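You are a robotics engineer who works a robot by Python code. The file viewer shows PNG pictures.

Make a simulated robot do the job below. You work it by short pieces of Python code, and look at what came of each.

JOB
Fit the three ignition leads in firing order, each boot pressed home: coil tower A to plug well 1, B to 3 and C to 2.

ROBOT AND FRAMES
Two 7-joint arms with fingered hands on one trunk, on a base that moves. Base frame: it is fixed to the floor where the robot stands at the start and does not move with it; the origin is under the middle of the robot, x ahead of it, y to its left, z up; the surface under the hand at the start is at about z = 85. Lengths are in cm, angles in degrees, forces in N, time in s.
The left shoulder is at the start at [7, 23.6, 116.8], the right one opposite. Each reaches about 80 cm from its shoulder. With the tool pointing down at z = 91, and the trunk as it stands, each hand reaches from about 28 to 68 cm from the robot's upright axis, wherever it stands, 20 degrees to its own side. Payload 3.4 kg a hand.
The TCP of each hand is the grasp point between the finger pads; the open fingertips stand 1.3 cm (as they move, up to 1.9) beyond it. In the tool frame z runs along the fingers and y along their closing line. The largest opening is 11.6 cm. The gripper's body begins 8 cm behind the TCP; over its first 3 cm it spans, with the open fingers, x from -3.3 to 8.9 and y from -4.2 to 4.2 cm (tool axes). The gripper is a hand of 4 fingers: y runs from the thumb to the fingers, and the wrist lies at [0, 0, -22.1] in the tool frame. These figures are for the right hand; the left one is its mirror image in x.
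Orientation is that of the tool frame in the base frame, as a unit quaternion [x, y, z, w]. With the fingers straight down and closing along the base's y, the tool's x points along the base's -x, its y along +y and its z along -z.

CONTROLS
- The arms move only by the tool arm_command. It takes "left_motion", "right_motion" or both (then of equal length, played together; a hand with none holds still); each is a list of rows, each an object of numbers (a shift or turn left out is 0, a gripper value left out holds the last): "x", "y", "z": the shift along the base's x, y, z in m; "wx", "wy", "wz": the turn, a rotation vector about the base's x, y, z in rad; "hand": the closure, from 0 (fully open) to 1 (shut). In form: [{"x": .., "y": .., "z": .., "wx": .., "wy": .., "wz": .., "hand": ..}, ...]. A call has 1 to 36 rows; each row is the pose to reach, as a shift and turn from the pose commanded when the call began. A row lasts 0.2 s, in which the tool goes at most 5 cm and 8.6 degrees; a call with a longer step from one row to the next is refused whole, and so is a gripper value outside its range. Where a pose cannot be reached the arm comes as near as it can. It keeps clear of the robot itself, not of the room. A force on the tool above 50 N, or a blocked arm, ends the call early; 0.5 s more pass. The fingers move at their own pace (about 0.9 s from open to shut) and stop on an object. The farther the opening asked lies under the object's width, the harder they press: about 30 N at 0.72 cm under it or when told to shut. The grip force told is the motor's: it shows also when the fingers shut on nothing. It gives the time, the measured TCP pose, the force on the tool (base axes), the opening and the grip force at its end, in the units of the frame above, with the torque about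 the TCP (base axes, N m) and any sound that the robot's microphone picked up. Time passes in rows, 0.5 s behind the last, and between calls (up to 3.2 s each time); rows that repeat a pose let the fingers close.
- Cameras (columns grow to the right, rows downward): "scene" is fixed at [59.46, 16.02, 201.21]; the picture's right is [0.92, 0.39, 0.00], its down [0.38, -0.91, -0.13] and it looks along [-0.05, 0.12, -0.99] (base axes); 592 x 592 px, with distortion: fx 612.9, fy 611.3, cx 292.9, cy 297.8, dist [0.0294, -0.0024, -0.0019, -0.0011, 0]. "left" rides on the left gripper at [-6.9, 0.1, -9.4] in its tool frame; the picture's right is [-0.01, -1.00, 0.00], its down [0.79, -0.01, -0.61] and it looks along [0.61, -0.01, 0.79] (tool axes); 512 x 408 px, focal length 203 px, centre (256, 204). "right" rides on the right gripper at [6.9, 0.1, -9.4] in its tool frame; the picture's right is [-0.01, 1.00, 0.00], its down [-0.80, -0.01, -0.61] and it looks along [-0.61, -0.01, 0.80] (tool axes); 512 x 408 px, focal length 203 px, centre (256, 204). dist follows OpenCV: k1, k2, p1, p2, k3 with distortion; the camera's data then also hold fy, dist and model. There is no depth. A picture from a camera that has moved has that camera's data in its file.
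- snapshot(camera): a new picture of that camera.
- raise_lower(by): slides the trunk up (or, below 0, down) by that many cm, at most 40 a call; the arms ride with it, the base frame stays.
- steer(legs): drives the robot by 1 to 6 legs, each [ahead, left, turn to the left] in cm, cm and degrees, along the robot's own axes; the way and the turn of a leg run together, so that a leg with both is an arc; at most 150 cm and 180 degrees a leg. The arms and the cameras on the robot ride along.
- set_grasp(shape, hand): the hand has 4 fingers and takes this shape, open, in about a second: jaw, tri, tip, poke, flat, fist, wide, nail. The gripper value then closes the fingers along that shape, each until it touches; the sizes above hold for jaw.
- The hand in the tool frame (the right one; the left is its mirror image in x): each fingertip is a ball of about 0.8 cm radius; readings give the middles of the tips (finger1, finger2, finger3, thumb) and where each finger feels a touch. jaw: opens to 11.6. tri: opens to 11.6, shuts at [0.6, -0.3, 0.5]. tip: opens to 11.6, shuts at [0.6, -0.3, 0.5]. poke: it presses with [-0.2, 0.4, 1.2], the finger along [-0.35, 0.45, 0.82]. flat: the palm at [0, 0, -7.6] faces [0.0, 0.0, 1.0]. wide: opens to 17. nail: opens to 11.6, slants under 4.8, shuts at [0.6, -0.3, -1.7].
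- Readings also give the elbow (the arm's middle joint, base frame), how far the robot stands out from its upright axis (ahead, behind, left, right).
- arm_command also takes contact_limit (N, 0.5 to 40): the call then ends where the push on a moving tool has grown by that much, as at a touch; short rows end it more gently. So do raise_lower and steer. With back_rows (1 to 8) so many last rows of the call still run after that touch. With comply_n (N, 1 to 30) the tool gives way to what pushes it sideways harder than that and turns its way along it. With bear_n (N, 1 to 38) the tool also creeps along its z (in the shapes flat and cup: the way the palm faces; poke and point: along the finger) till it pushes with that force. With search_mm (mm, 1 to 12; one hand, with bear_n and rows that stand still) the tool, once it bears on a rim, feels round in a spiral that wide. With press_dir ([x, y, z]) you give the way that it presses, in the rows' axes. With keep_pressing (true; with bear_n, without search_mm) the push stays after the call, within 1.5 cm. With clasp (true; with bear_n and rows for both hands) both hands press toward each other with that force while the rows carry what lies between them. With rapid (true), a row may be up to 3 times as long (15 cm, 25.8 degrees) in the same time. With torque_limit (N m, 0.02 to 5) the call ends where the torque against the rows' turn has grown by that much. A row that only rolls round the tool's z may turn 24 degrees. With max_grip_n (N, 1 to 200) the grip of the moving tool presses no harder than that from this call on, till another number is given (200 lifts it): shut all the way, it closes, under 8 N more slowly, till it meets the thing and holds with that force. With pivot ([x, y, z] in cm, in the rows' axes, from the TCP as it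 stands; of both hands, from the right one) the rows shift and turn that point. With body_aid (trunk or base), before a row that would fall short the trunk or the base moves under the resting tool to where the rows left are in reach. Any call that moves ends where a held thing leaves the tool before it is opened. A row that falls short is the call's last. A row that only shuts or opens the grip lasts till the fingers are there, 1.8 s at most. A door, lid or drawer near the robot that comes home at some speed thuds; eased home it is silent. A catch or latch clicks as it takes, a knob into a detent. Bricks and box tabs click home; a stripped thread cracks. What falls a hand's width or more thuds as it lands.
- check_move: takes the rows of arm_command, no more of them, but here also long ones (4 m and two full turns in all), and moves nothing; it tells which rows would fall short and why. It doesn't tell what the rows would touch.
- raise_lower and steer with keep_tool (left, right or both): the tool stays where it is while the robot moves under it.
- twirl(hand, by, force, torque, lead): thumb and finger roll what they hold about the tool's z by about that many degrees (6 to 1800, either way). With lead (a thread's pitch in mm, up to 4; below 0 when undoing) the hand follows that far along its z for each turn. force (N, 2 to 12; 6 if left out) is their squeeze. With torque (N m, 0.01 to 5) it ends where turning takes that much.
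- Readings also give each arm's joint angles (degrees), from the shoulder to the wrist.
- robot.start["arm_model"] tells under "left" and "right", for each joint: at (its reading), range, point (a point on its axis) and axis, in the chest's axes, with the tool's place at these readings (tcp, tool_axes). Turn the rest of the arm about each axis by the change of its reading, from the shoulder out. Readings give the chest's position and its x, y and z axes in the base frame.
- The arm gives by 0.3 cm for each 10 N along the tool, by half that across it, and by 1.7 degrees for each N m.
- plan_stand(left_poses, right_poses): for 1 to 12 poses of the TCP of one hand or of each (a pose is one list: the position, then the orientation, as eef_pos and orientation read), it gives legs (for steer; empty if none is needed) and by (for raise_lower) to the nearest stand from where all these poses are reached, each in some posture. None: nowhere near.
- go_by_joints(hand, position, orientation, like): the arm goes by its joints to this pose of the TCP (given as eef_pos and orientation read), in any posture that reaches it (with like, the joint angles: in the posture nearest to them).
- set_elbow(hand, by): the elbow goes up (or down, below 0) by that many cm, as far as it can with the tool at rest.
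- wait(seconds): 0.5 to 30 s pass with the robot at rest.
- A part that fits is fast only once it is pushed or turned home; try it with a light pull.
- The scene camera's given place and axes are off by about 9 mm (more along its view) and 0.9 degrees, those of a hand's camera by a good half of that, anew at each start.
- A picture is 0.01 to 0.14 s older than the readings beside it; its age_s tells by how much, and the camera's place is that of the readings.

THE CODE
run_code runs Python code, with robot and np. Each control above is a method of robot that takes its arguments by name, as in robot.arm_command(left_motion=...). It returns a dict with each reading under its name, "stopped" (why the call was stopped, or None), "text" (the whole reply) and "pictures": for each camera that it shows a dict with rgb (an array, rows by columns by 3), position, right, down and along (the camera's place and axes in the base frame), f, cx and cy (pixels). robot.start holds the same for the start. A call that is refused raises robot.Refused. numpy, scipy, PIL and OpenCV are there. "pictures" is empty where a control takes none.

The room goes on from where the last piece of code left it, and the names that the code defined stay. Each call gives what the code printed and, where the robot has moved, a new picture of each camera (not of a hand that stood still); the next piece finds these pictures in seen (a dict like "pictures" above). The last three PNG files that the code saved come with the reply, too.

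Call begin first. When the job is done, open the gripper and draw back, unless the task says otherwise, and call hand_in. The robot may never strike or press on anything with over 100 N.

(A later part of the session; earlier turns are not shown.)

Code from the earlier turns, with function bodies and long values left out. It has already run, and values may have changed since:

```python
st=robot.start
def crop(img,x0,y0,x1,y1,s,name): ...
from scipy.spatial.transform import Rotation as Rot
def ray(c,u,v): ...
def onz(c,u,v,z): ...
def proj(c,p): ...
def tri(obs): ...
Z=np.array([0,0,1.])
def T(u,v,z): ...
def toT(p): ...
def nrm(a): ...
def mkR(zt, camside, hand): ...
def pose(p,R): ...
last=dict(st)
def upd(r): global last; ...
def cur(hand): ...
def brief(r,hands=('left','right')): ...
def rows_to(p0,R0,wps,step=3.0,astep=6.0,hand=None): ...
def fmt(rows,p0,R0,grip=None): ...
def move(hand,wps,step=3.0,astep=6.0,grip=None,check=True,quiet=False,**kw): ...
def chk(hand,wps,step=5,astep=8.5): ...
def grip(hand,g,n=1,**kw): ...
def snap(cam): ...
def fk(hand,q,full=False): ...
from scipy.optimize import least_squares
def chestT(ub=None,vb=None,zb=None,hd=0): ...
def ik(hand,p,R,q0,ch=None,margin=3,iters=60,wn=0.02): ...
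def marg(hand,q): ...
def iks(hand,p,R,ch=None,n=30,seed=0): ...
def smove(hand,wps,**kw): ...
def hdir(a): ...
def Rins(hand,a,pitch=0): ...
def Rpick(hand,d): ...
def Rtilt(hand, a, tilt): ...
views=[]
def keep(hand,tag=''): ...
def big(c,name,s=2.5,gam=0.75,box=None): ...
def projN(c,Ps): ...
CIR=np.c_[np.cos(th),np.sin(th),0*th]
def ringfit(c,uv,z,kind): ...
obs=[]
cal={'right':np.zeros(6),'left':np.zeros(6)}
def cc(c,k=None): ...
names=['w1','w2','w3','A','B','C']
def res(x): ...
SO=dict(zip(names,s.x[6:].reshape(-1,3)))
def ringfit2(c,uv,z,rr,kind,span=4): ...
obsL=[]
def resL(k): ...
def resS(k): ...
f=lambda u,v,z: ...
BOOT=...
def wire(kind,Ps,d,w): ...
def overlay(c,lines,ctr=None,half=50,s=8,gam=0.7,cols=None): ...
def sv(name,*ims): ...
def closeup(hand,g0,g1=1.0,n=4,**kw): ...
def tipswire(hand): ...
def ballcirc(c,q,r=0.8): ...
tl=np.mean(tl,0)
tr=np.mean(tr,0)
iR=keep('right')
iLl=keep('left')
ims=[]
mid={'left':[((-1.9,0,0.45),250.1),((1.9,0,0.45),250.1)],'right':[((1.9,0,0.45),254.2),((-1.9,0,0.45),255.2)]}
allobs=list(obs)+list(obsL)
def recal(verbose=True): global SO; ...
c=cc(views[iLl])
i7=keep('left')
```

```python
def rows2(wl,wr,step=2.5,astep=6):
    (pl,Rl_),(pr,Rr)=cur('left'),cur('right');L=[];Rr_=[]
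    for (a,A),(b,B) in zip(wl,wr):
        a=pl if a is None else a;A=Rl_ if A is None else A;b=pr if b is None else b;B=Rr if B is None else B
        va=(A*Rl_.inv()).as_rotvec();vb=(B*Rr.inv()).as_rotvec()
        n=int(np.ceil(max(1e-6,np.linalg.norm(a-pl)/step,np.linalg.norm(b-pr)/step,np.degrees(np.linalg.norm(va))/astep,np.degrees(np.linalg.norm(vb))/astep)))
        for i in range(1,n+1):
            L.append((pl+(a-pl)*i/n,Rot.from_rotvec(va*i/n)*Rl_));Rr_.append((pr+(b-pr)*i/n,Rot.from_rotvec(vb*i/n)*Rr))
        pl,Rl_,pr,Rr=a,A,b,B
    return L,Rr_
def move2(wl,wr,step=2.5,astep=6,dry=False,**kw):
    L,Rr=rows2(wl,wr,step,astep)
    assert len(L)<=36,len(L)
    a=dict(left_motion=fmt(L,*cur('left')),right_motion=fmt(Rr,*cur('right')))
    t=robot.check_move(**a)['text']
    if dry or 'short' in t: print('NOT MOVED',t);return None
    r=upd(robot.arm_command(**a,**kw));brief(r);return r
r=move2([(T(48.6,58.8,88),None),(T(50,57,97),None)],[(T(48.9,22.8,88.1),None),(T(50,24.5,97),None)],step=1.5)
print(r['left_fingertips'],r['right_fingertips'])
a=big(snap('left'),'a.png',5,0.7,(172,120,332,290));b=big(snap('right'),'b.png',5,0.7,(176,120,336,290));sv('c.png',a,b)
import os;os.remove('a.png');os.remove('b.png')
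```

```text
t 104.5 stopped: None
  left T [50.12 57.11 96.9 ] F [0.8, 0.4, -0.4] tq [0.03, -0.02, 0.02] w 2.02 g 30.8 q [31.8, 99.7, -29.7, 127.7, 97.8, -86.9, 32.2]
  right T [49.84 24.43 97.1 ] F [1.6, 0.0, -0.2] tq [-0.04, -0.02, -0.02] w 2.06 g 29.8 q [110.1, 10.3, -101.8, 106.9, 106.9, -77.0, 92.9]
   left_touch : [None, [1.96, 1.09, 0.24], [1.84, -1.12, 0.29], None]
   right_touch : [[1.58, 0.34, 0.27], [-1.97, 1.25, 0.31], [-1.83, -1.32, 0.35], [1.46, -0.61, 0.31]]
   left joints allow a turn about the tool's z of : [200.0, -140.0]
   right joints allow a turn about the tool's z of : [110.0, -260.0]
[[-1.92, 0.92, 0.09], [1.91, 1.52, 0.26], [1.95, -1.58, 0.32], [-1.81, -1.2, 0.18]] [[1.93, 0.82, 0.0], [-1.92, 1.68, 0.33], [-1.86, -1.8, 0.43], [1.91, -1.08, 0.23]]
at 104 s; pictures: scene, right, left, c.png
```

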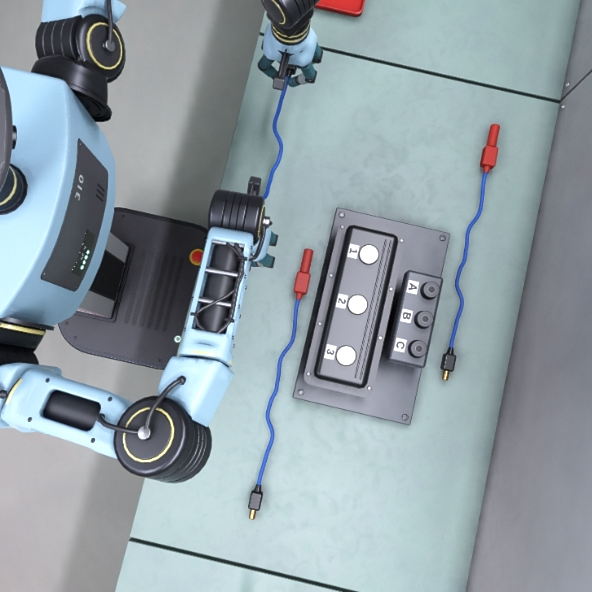

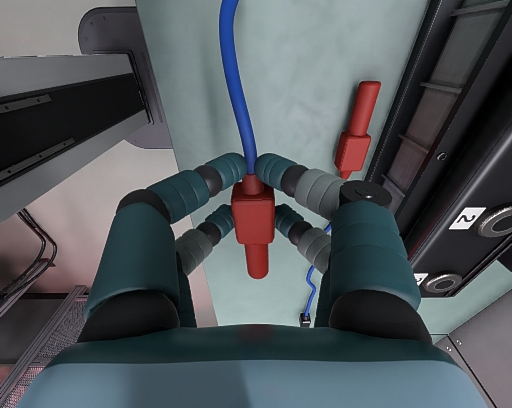

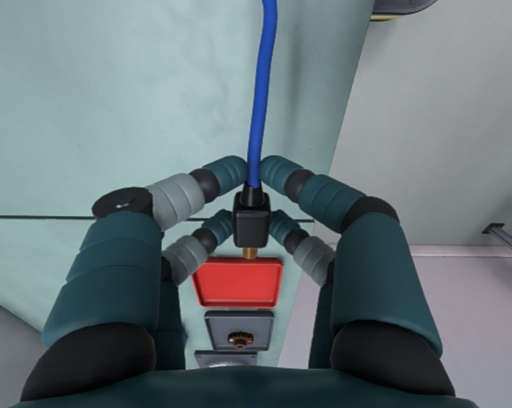

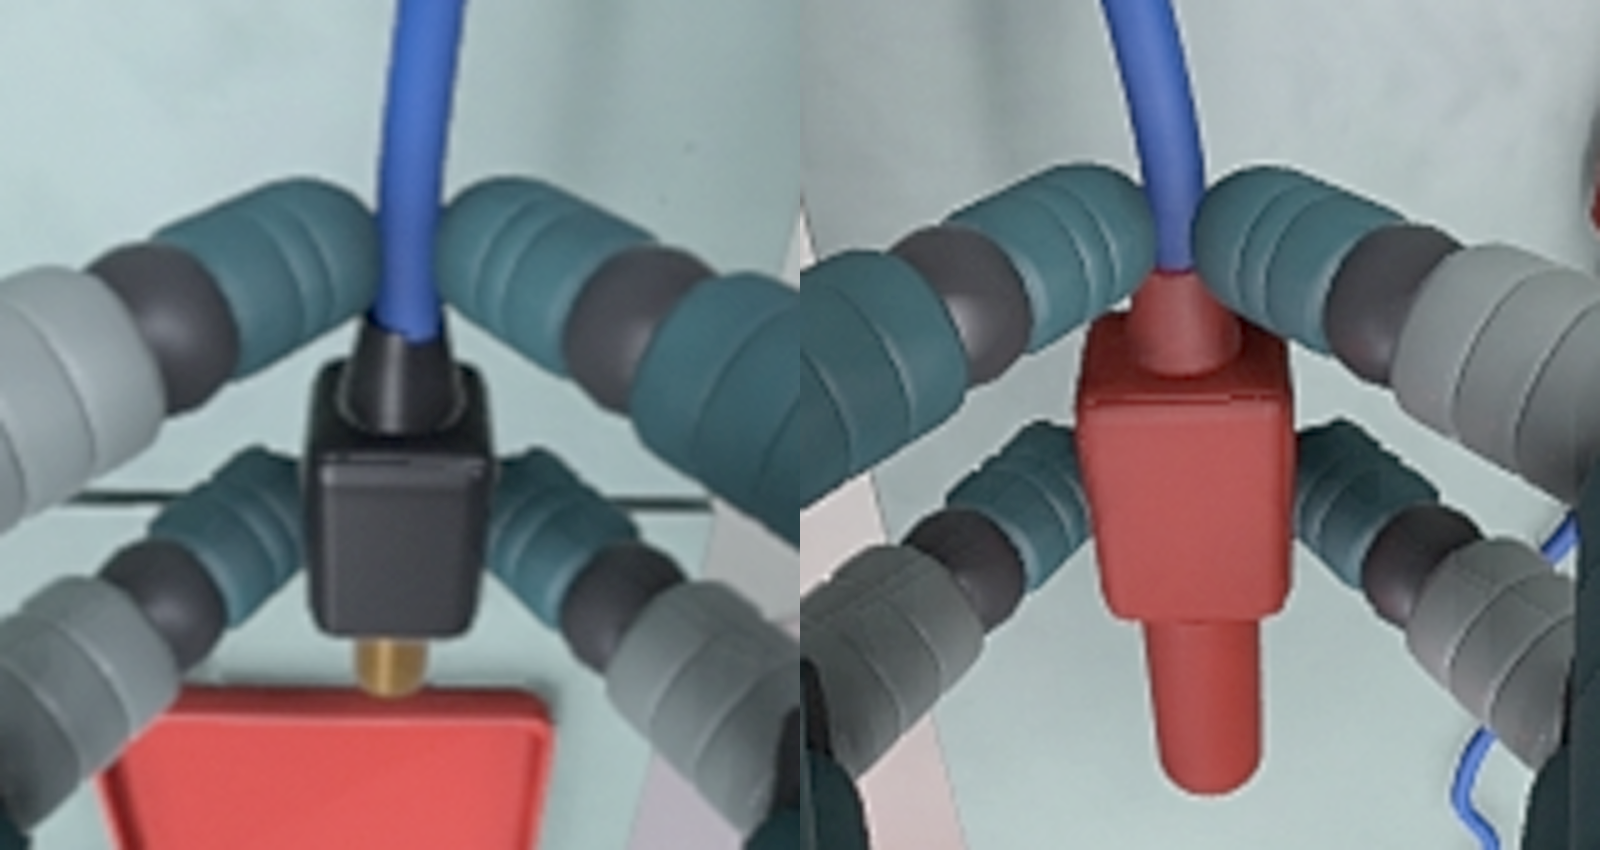

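```python
r=move2([(T(56,50,103),Rtilt('left',-88,45)),(T(70,38,107),Rtilt('left',-72,90))],[(T(54,21,103),Rtilt('right',85,45)),(T(62,16,107),Rtilt('right',68,90))],step=2,astep=5)
print(r['left_fingertips'],r['right_fingertips'],toT(np.array(r['left_elbow'])),toT(np.array(r['right_elbow'])))
```

```text
t 109.1 stopped: None
  left T [ 69.73  37.98 107.18] F [0.9, 0.3, -0.4] tq [-0.03, 0.01, -0.04] w 2.01 g 29.7 q [32.0, 55.5, -27.6, 92.2, 144.7, -55.6, 11.5]
  right T [ 62.02  15.98 106.89] F [-0.5, -0.2, -0.6] tq [-0.03, 0.03, -0.06] w 2.05 g 30.2 q [39.2, 63.5, -52.2, 123.7, 145.8, -16.0, 12.1]
   left_touch : [None, [1.87, 1.12, 0.33], [1.82, -1.06, 0.24], None]
   right_touch : [[1.62, 0.33, 0.19], [-1.9, 1.27, 0.28], [-1.82, -1.34, 0.39], [1.5, -0.69, 0.35]]
   left joints allow a turn about the tool's z of : [200.0, -170.0]
   right joints allow a turn about the tool's z of : [170.0, -210.0]
[[-1.9, 0.77, 0.12], [1.91, 1.52, 0.26], [1.95, -1.58, 0.32], [-1.9, -1.31, 0.25]] [[1.93, 0.82, 0.0], [-1.92, 1.68, 0.33], [-1.86, -1.8, 0.43], [1.87, -1.06, 0.26]] [ 33.    65.26 103.41] [ 32.72 -27.18 106.76]
at 109 s; pictures: scene, right, left
```

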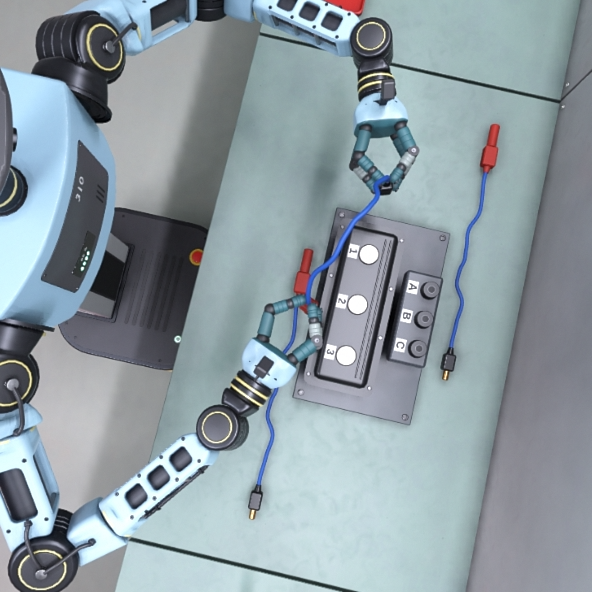

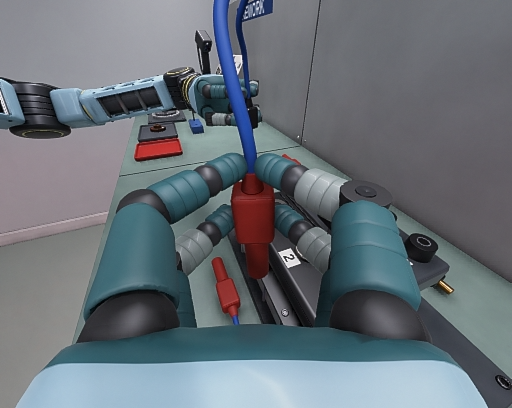

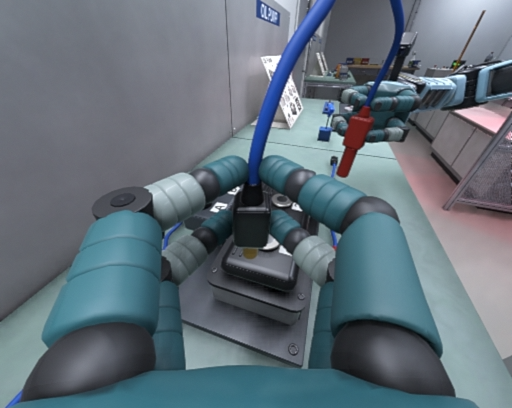

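```python
def tcp_for(hand,tip_world,R,tip_tool): return tip_world-R.apply(tip_tool)
tipL=np.array([5.1,-0.05,0.41])   # left tool frame: +x is away from camera
RA=Rins('left',-60)
print(RA.apply([1,0,0]))
pA=tcp_for('left',SO['A']+1.5*Z,RA,tipL)
r=move2([(pA+3*Z,RA),(pA,RA)],[(T(65,11,107),Rtilt('right',30,75)),(T(66,10,106),Rtilt('right',20,70))],step=2,astep=5)
j1=keep('left');j2=keep('right')
def inhand(hand,kind,tip,dt):
    p,R=cur(hand);d=R.apply(nrm(dt));return wire(kind,p+R.apply(tip)-d*BOOT[kind]['pl'],d,R.apply([0,1,0]))
W=inhand('left','blk',tipL,[1,0,0])+[SO['A']+0.62*np.vstack([CIR,CIR[:1]])]
sv('a.png',overlay(views[j1],W,half=60,s=6),overlay(views[j2],W,half=40,s=9))
```

```text
[ 0.  0. -1.]
t 112.8 stopped: None
  left T [ 82.19  25.13 102.81] F [0.5, 1.2, -0.7] tq [0.01, -0.01, 0.02] w 2.01 g 29.9 q [47.8, 28.0, -42.6, 70.9, 128.5, -36.2, 11.7]
  right T [ 66.13   9.84 106.02] F [0.3, 0.7, -0.8] tq [0.0, 0.0, -0.02] w 2.06 g 29.8 q [19.1, 31.5, -26.5, 141.1, 12.6, -72.8, 120.2]
   left_touch : [None, [1.91, 1.15, 0.3], [1.85, -1.09, 0.35], None]
   right_touch : [[1.67, 0.32, 0.15], [-1.96, 1.26, 0.29], [-1.81, -1.29, 0.4], [1.49, -0.66, 0.28]]
   left joints allow a turn about the tool's z of : [190.0, -180.0]
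   right joints allow a turn about the tool's z of : [90.0, -360.0]
crop origin 191 177 scale 6
crop origin 153 63 scale 9
at 113 s; pictures: scene, right, left, a.png
```

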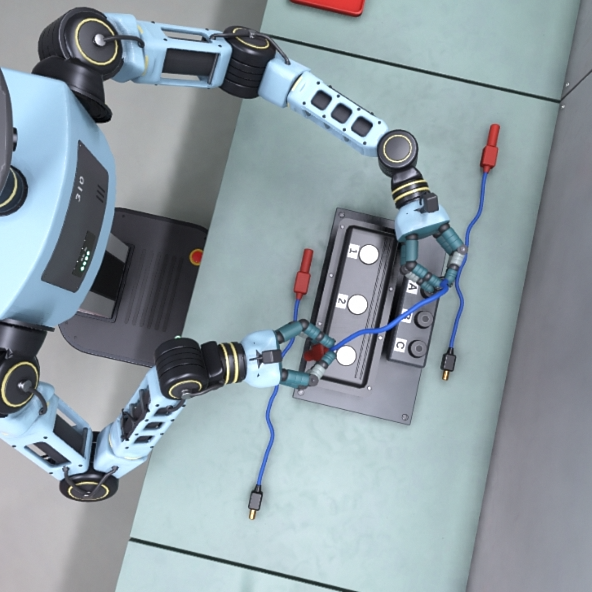

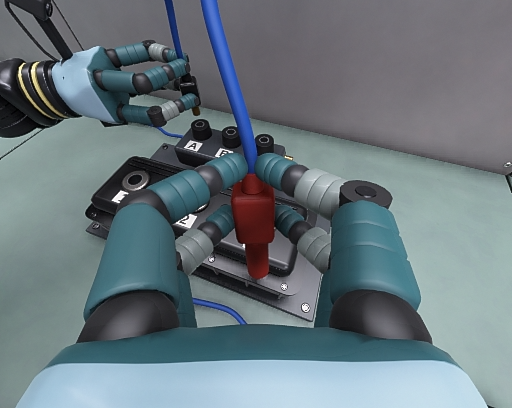

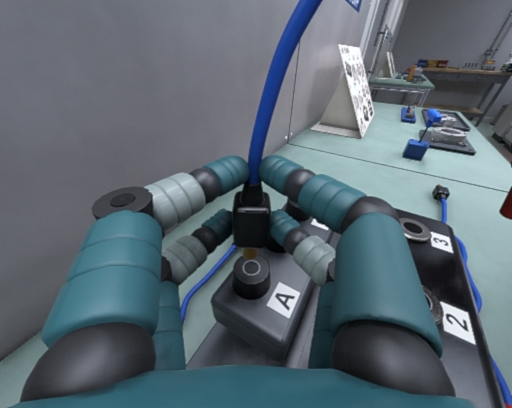

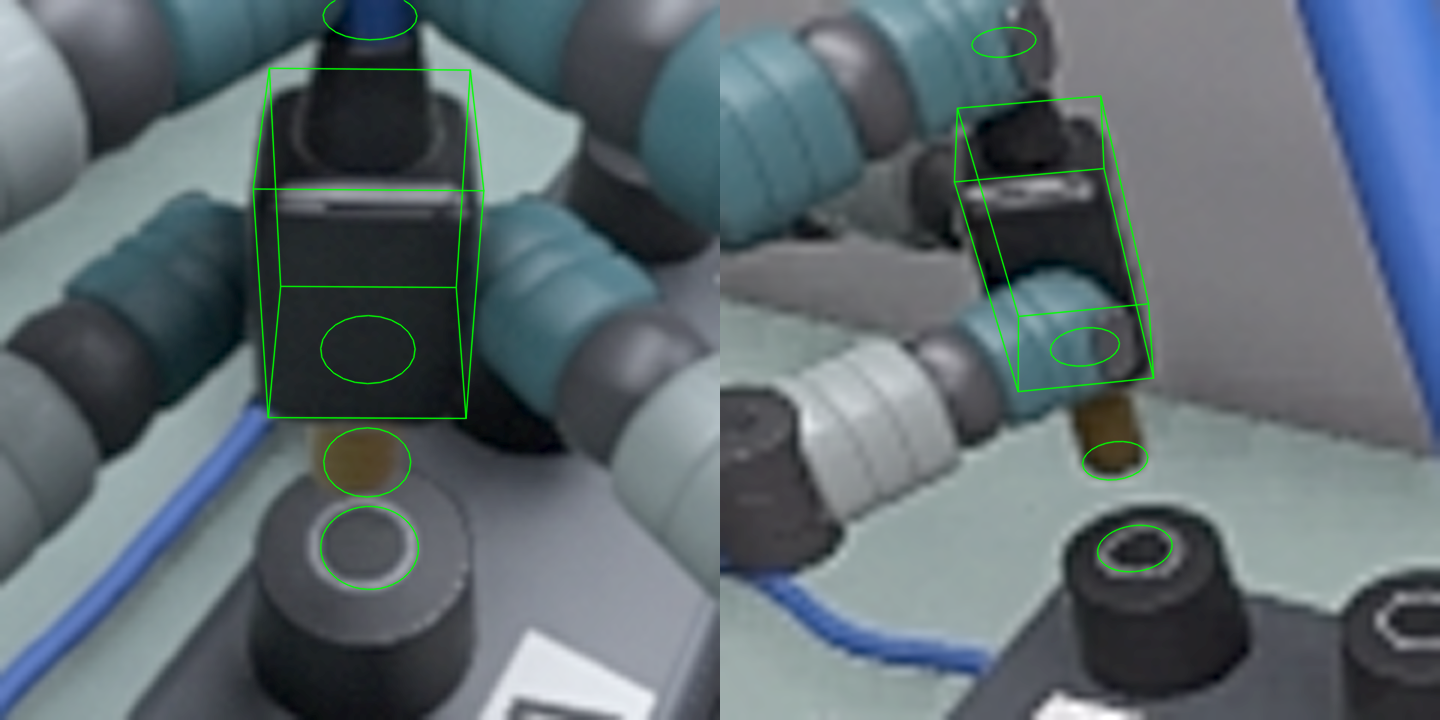

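```python
def px(o,s,u,v): return o[0]+(u+.5)/s-.5,o[1]+(v+.5)/s-.5
tp,e1=tri([(cc(views[j1]),*px((191,177),6,354,456)),(cc(views[j2]),*px((153,63),9,393,455))])
ho,e2=tri([(cc(views[j1]),*px((191,177),6,362.5,543)),(cc(views[j2]),*px((153,63),9,421,548))])
print(toT(tp),toT(ho),e1,e2,'d',toT(ho-tp))
p,R=cur('left');print('tip in tool',R.inv().apply(tp-p))
tipL=R.inv().apply(tp-p);hA=ho
r=move('left',[(p+(ho-tp)+0.6*Z,RA)],step=0.5)
j1=keep('left');j2=keep('right')
W=inhand('left','blk',tipL,[1,0,0])[-3:-1]+[hA+0.62*np.vstack([CIR,CIR[:1]])]
sv('a.png',overlay(views[j1],W,half=25,s=14,gam=0.55),overlay(views[j2],W,half=17,s=700/34,gam=0.55))
p,R=cur('left');print(toT(hA-p-R.apply(tipL)))
```

```text
[82.44 24.79 97.75] [82.37 24.7  96.05] [0.04, 0.04] [0.0, 0.0] d [-0.07 -0.09 -1.69]
tip in tool [5.06 0.08 0.41]
t 114.4 stopped: None
  left T [ 82.15  25.06 101.49] F [1.0, 1.3, -0.6] tq [-0.01, -0.01, -0.04] w 2.01 g 30.2 q [46.9, 27.0, -42.1, 69.6, 128.3, -36.8, 9.6]
   left_touch : [None, [1.94, 1.07, 0.37], [1.75, -1.13, 0.29], None]
   right_touch : [[1.62, 0.28, 0.21], [-1.93, 1.31, 0.32], [-1.78, -1.27, 0.44], [1.51, -0.59, 0.38]]
   left joints allow a turn about the tool's z of : [190.0, -180.0]
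  err [ 0.02  0.02 -0.23] 0.21
crop origin 225 226 scale 14
crop origin 181 102 scale 20.58823529411765
[-0.06 -0.06 -0.37]
at 114 s; pictures: scene, left, a.png
```

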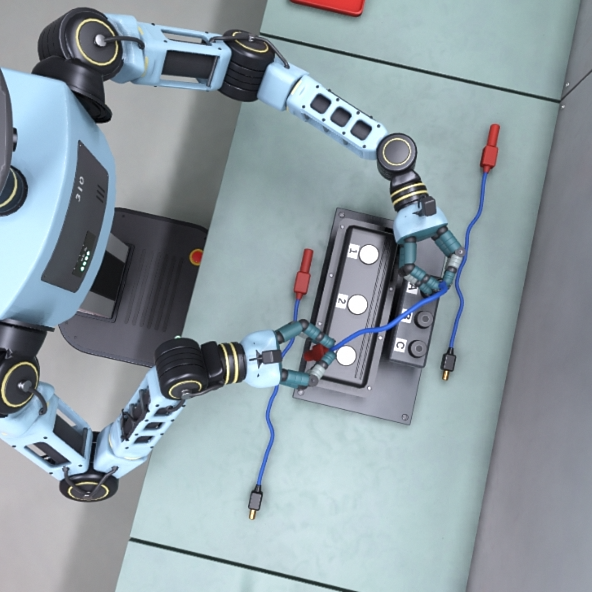

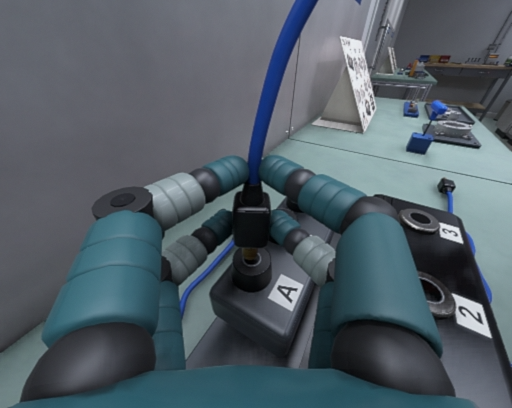

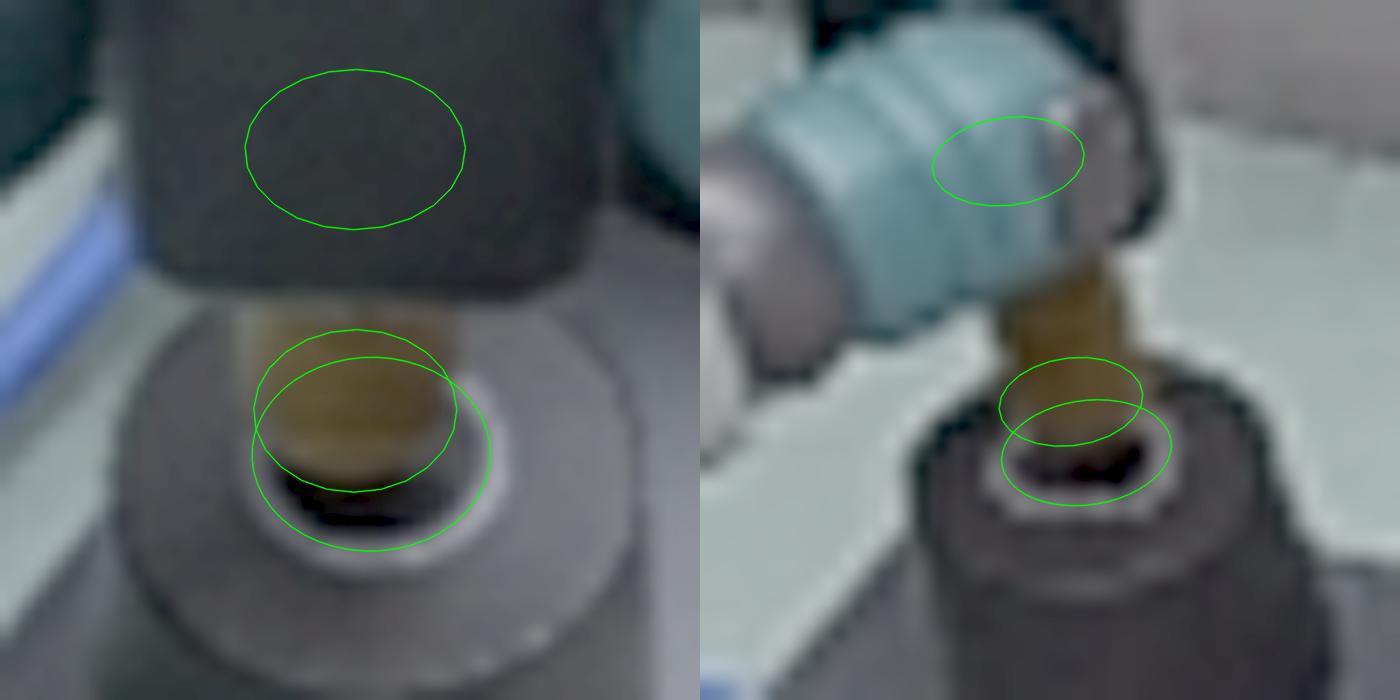

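```python
def rel(hand,d,n=1,hold=0,quiet=False,**kw):
    d=np.array(d,float)/100
    rows=[dict(x=float(d[0]*i/n),y=float(d[1]*i/n),z=float(d[2]*i/n)) for i in range(1,n+1)];rows+=[rows[-1]]*hold
    r=upd(robot.arm_command(**{hand+'_motion':rows},**kw))
    if not quiet:
        print('t',r['time'],'stopped',r['stopped'],toT(cur(hand)[0]),'F',toT(np.array(r[hand+'_force'])),'tq',r[hand+'_ft_torque'],'w',r[hand+'_width'],r[hand+'_finger_force'])
        for k,v in r.items():
            if k not in st and 'allow a turn' not in k and not k.startswith('left' if hand=='right' else 'right'): print('   ',k,':',v)
    return r
def look(o1,h1,o2,h2,name='a.png',gam=0.55,hands=('left','right')):
    a=keep(hands[0]);b=keep(hands[1])
    sv(name,overlay(views[a],[],ctr=o1,half=h1,s=700/(2*h1),gam=gam),overlay(views[b],[],ctr=o2,half=h2,s=700/(2*h2),gam=gam));return a,b
r=rel('left',T(-0.12,-0.07,0))
look((250,251),25,(198,119),17,'a.png')
r=rel('left',T(0,0,-1.0),n=8,contact_limit=5)
look((250,251),25,(198,119),17,'b.png')
```

```text
t 114.9 stopped None [ 82.11  24.83 101.51] F [ 1.41 -0.04 -0.2 ] tq [0.01, 0.02, -0.01] w 2.01 30.3
    left_touch : [None, [1.94, 1.08, 0.38], [1.78, -1.05, 0.32], None]
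crop origin 225 226 scale 14.0
crop origin 181 102 scale 20.58823529411765
t 116.9 stopped None [ 81.89  24.93 100.77] F [1.63 1.24 0.3 ] tq [0.02, -0.07, 0.02] w 2.01 30.3
    left_touch : [None, [1.89, 1.06, 0.32], [1.8, -1.06, 0.32], None]
crop origin 225 226 scale 14.0
crop origin 181 102 scale 20.58823529411765
at 118 s; pictures: scene, left, a.png, b.png
```

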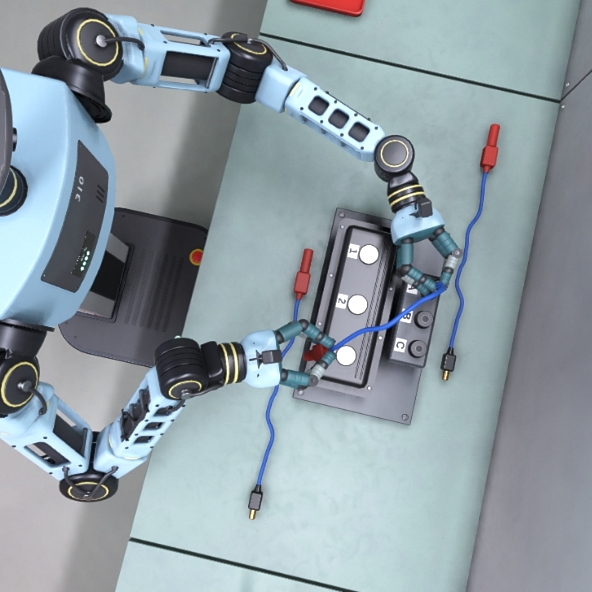

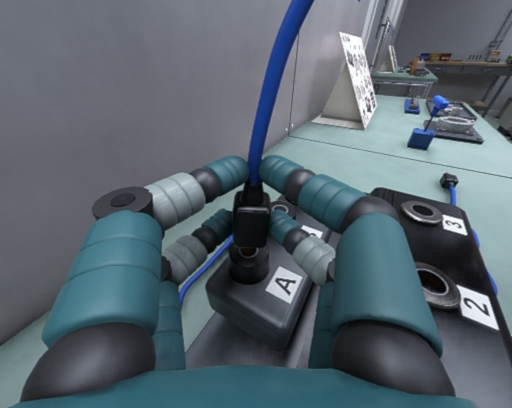

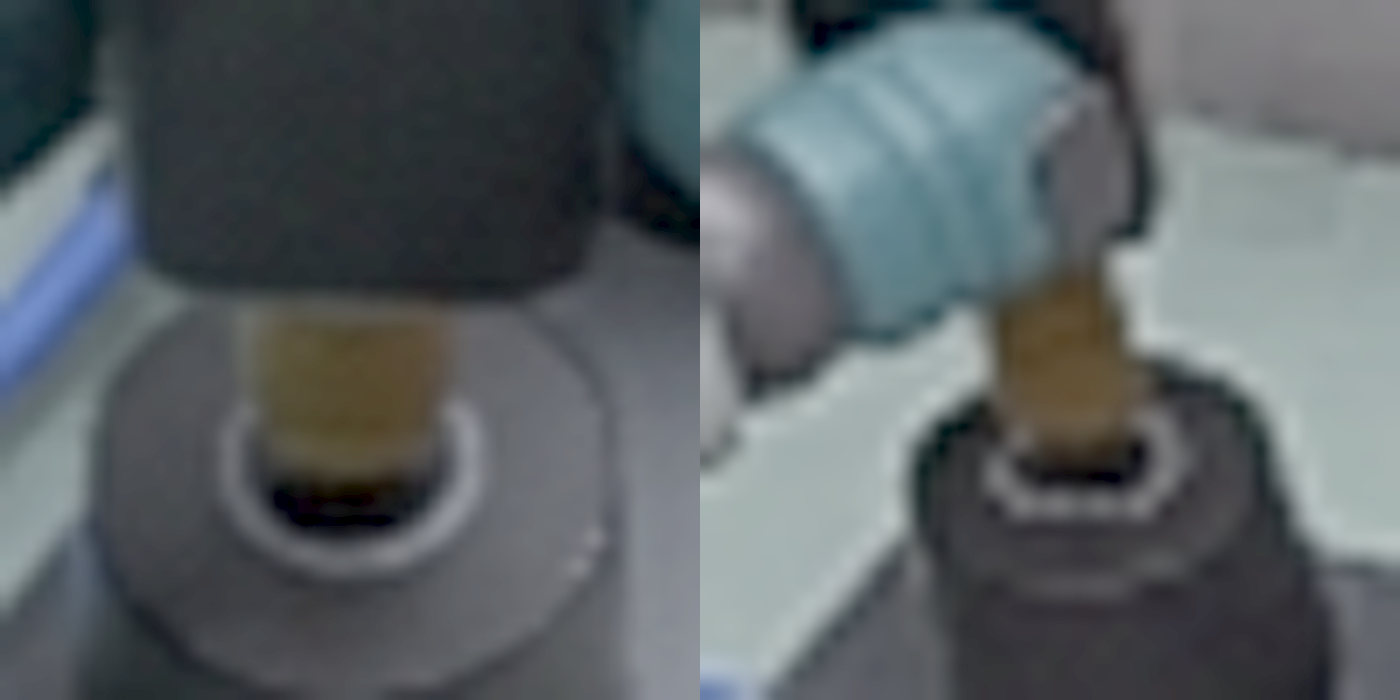

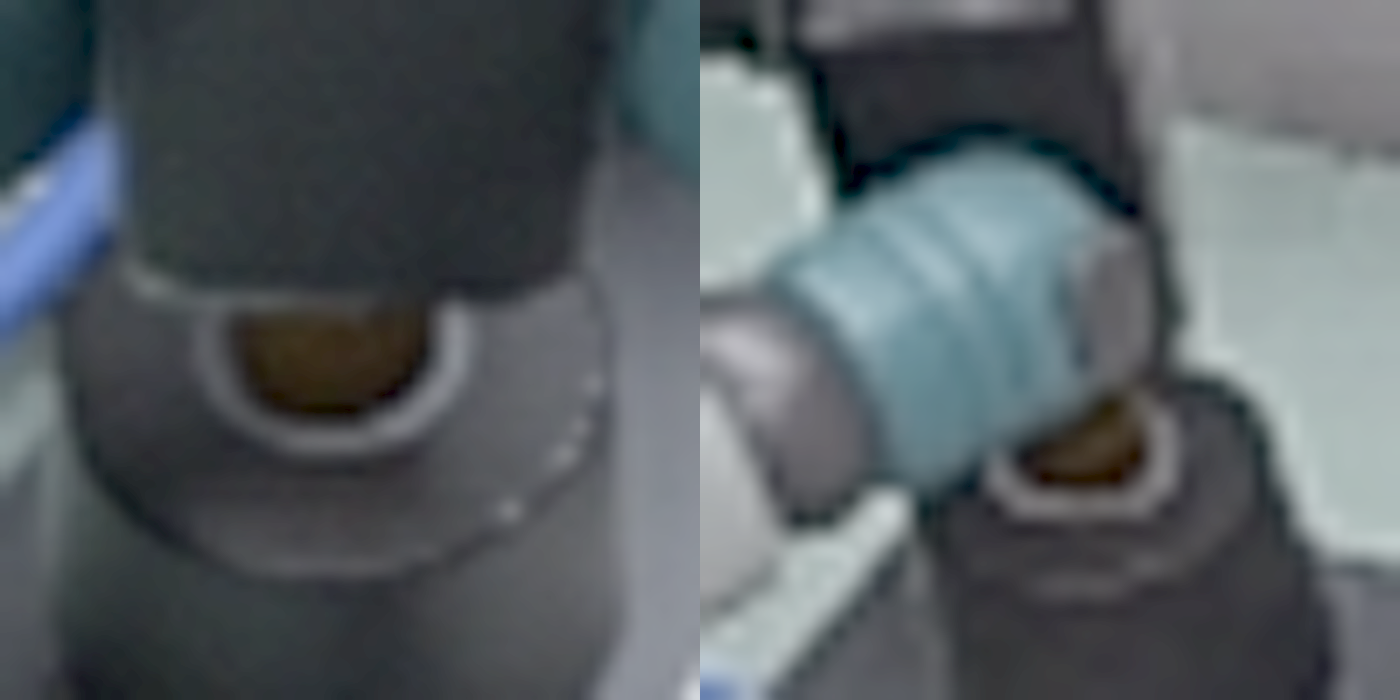

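```python
r=rel('left',T(0.05,0.03,-1.7),n=10,contact_limit=8)
print(r['text'][:300])
look((250,235),35,(196,112),25,'b.png')
```

```text
t 123.9 stopped stopped in row 8 (left hand): the force on the tool changed by as much as was asked; the commanded pose now lies on the row's line, as far along as the tool got [81.95 24.87 99.93] F [-0.34  0.36  3.8 ] tq [-0.02, 0.07, 0.0] w 2.0 30.2
    left_touch : [None, [1.95, 1.0, 0.29], [1.81, -1.24, 0.3], None]
    stopped in row 8 (left hand) : the force on the tool changed by as much as was asked; the commanded pose now lies on the row's line, as far along as the tool got
time: 123.9
left_eef_pos: [76.59, 38.32, 99.93]
left_orientation: [0.303, 0.638, -0.3, 0.641]
left_force: [-0.4, 0.3, 3.8]
left_ft_torque: [-0.02, 0.07, 0.0]
left_width: 2.0
left_finger_force: 30.2
left_shape: jaw
left_fingertips: [[-1.9, 0.77, 0.12], [1.91, 1.52, 0.26], [1.95, -1.58, 0.32], [-1.9, 
crop origin 215 200 scale 10.0
crop origin 171 87 scale 14.0
at 124 s; pictures: scene, left, b.png
```

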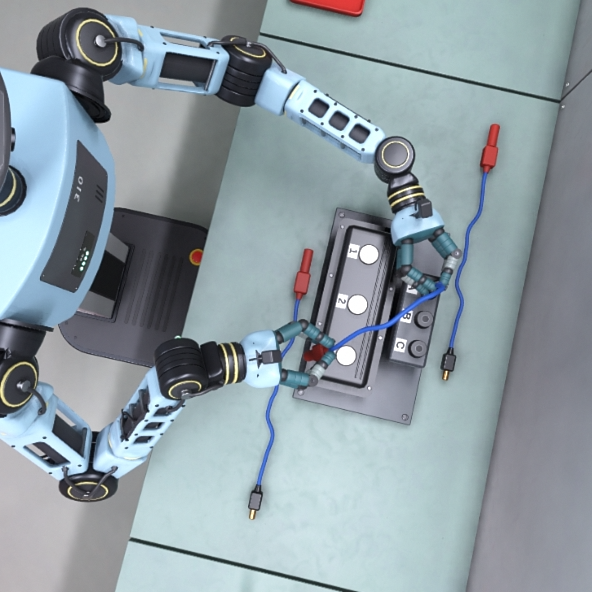

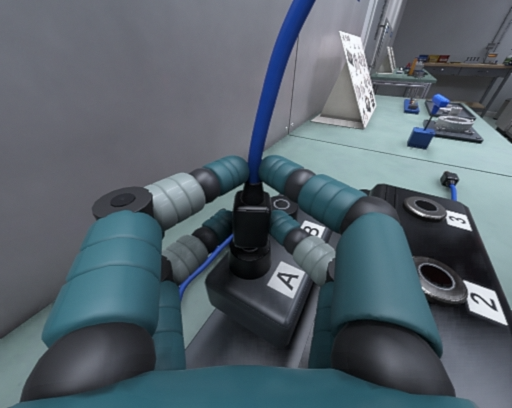

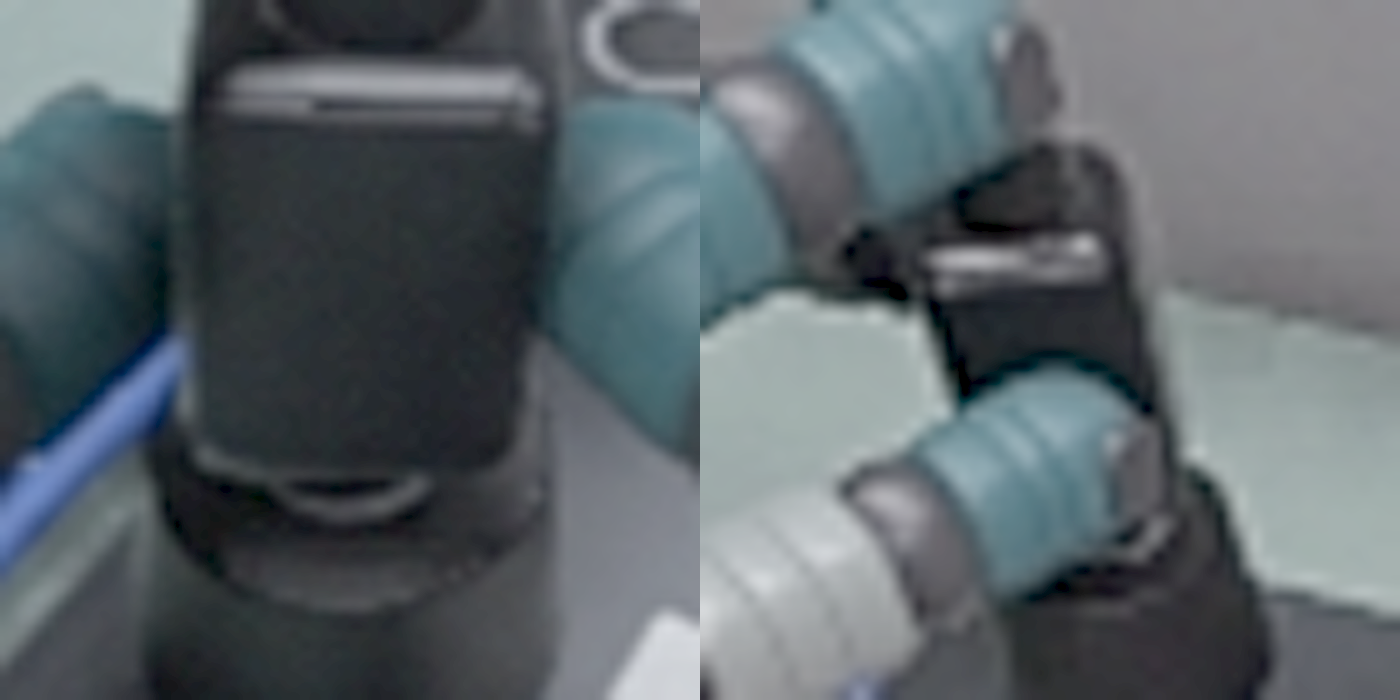

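```python
r=rel('left',T(0,0,-1.5),n=10,contact_limit=22)
look((250,235),35,(196,112),25,'b.png')
```

```text
t 126.7 stopped stopped in row 10 (left hand): the force on the tool changed by as much as was asked; the commanded pose now lies on the row's line, as far along as the tool got [81.9  25.05 99.78] F [-1.63  0.58  6.4 ] tq [-0.04, 0.1, -0.05] w 1.97 30.0
    left_touch : [None, [1.87, 1.13, 0.26], [1.85, -1.1, 0.35], None]
    stopped in row 10 (left hand) : the force on the tool changed by as much as was asked; the commanded pose now lies on the row's line, as far along as the tool got
crop origin 215 200 scale 10.0
crop origin 171 87 scale 14.0
at 128 s; pictures: scene, left, b.png
```

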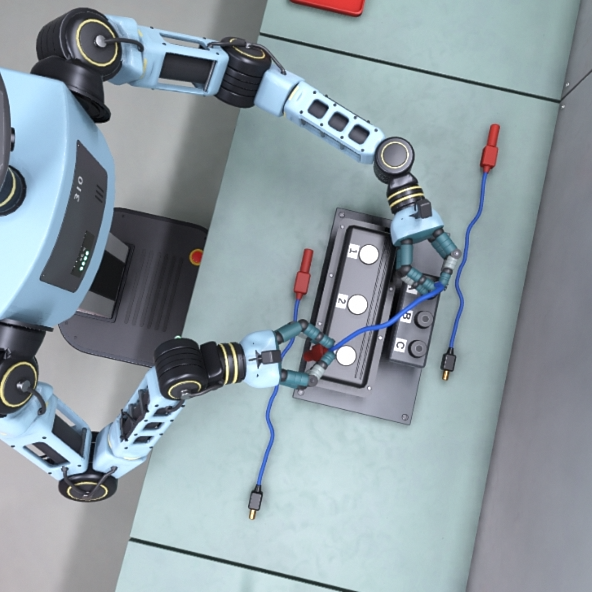

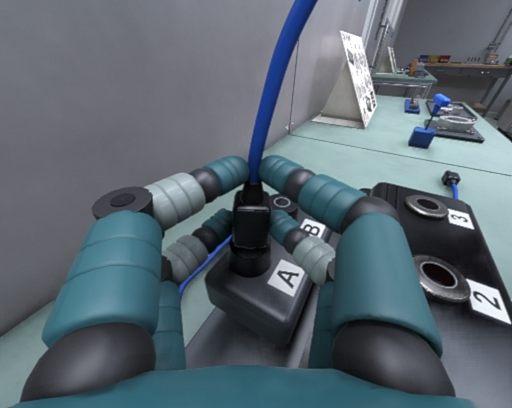

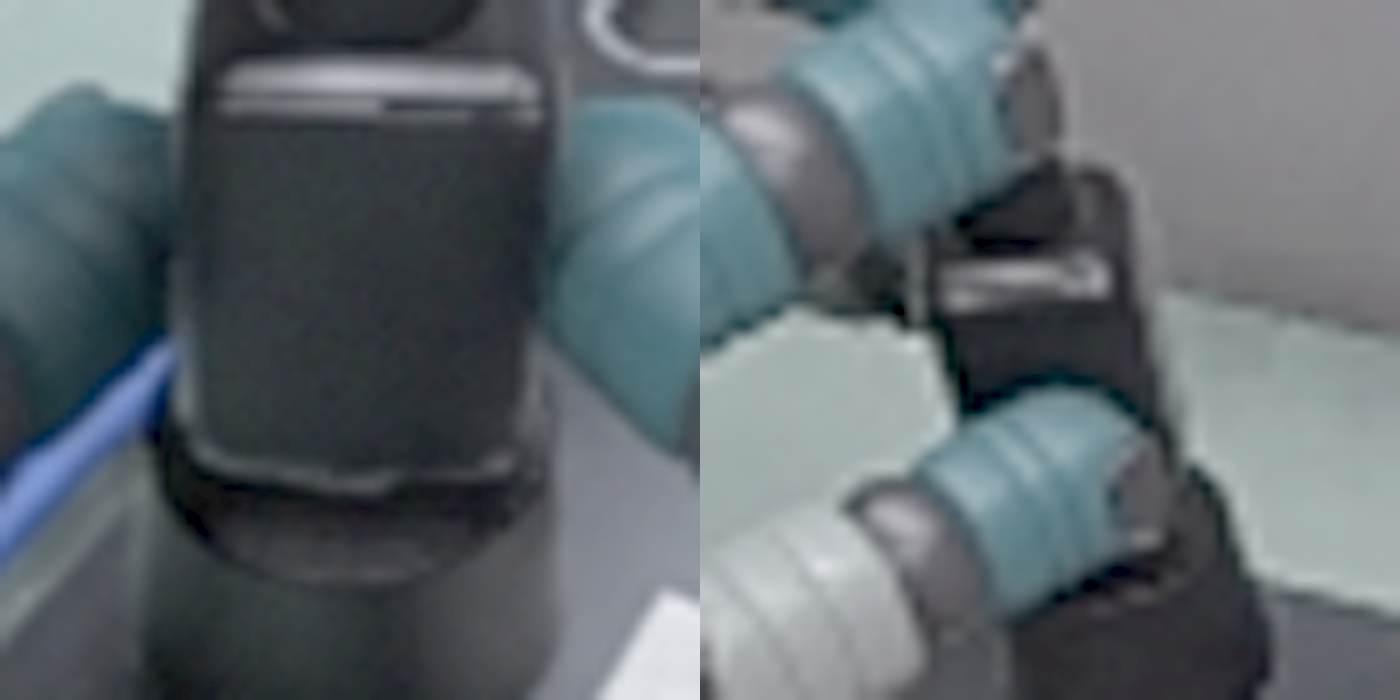

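```python
r=rel('left',T(0,0,0),n=12,bear_n=30,press_dir=[0,0,-1])
look((250,235),35,(196,112),25,'b.png')
```

```text
t 134.0 stopped None [82.   24.92 99.29] F [ 3.34  0.55 26.8 ] tq [-0.08, 0.03, 0.03] w 1.97 30.1
    left_mean force : [2.31, 2.32, 22.84]
    left_touch : [[-1.45, 0.3, 0.22], [1.91, 1.06, 0.25], [1.83, -1.07, 0.29], None]
    heard : snap
crop origin 215 200 scale 10.0
crop origin 171 87 scale 14.0
at 134 s; pictures: scene, left, b.png
```

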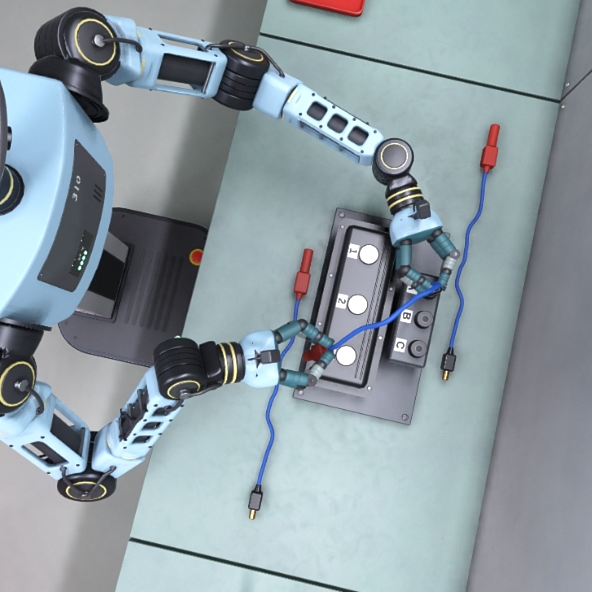

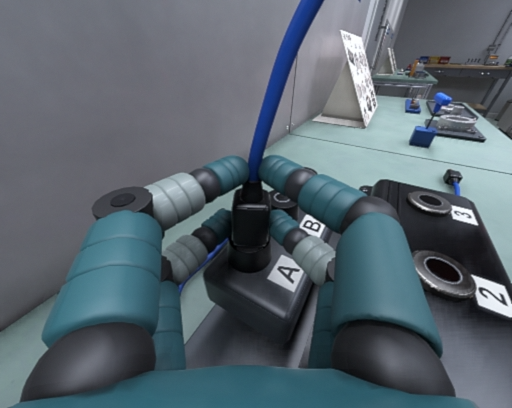

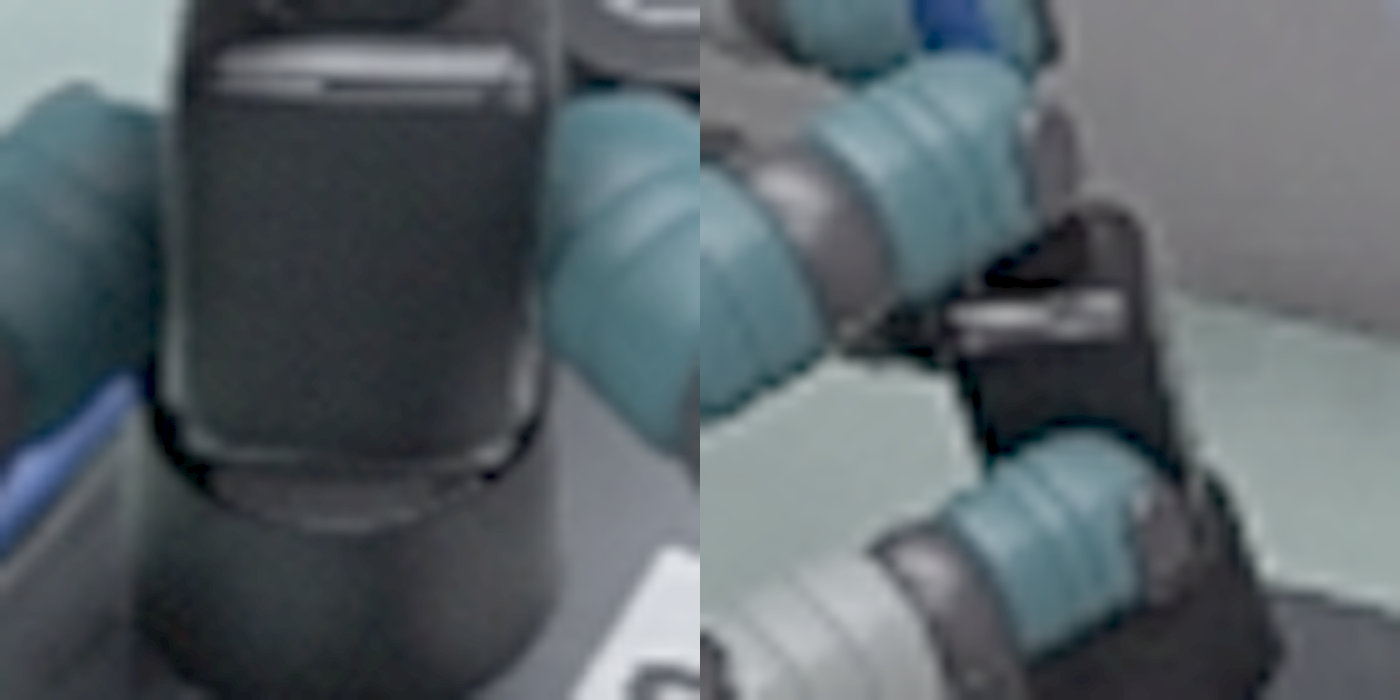

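```python
r=upd(robot.wait(seconds=0.5));print(r['left_force'],toT(cur('left')[0]))
for i in range(8):
    if last['left_force'][2]<-3.5:break
    r=rel('left',T(0,0,0.12 if last['left_force'][2]<8 else 0.3),hold=2)
look((250,235),35,(196,112),25,'b.png')
```

```text
[2.9, 2.8, 27.5] [82.   24.92 99.28]
t 135.2 stopped None [82.02 24.92 99.3 ] F [ 1.8   2.23 22.1 ] tq [-0.05, 0.04, 0.03] w 1.94 30.4
    left_mean force : [1.63, 3.76, 22.52]
    left_touch : [[-1.35, 0.29, 0.16], [1.88, 1.11, 0.16], [1.8, -1.13, 0.23], None]
t 135.9 stopped None [82.03 24.91 99.33] F [ 0.85  2.59 15.1 ] tq [-0.12, 0.11, 0.02] w 1.94 29.4
    left_mean force : [0.28, 3.0, 16.89]
    left_touch : [[-1.29, 0.35, 0.12], [1.95, 1.15, 0.32], [1.85, -1.12, 0.3], None]
t 136.6 stopped None [82.02 24.99 99.4 ] F [-0.1   2.96  9.6 ] tq [-0.07, 0.08, 0.0] w 1.94 30.0
    left_mean force : [-0.47, 3.13, 10.62]
    left_touch : [None, [1.88, 1.13, 0.25], [1.83, -1.14, 0.33], None]
t 137.4 stopped None [82.04 24.99 99.42] F [0.57 2.13 4.6 ] tq [-0.04, 0.11, -0.02] w 1.94 29.9
    left_mean force : [-0.87, 2.68, 6.35]
    left_touch : [None, [1.84, 1.13, 0.29], [1.84, -1.15, 0.31], None]
t 138.3 stopped None [82.05 25.   99.43] F [0.36 0.34 2.4 ] tq [-0.07, 0.12, -0.01] w 1.94 29.6
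    left_mean force : [-0.04, 1.13, 3.59]
    left_touch : [None, [1.86, 1.09, 0.31], [1.8, -0.98, 0.45], None]
t 139.1 stopped None [82.03 25.   99.45] F [1.66 0.83 1.1 ] tq [-0.05, 0.08, -0.02] w 1.94 30.2
    left_mean force : [1.77, 0.7, 1.27]
    left_touch : [None, [1.92, 1.1, 0.35], [1.87, -1.11, 0.27], None]
t 139.9 stopped None [82.07 24.95 99.47] F [ 0.35  0.85 -4.  ] tq [-0.04, 0.1, -0.02] w 1.94 30.1
    left_mean force : [0.87, 0.84, -1.58]
    left_touch : [None, [1.86, 1.09, 0.32], [1.83, -1.05, 0.38], None]
crop origin 215 200 scale 10.0
crop origin 171 87 scale 14.0
at 140 s; pictures: scene, left, b.png
```

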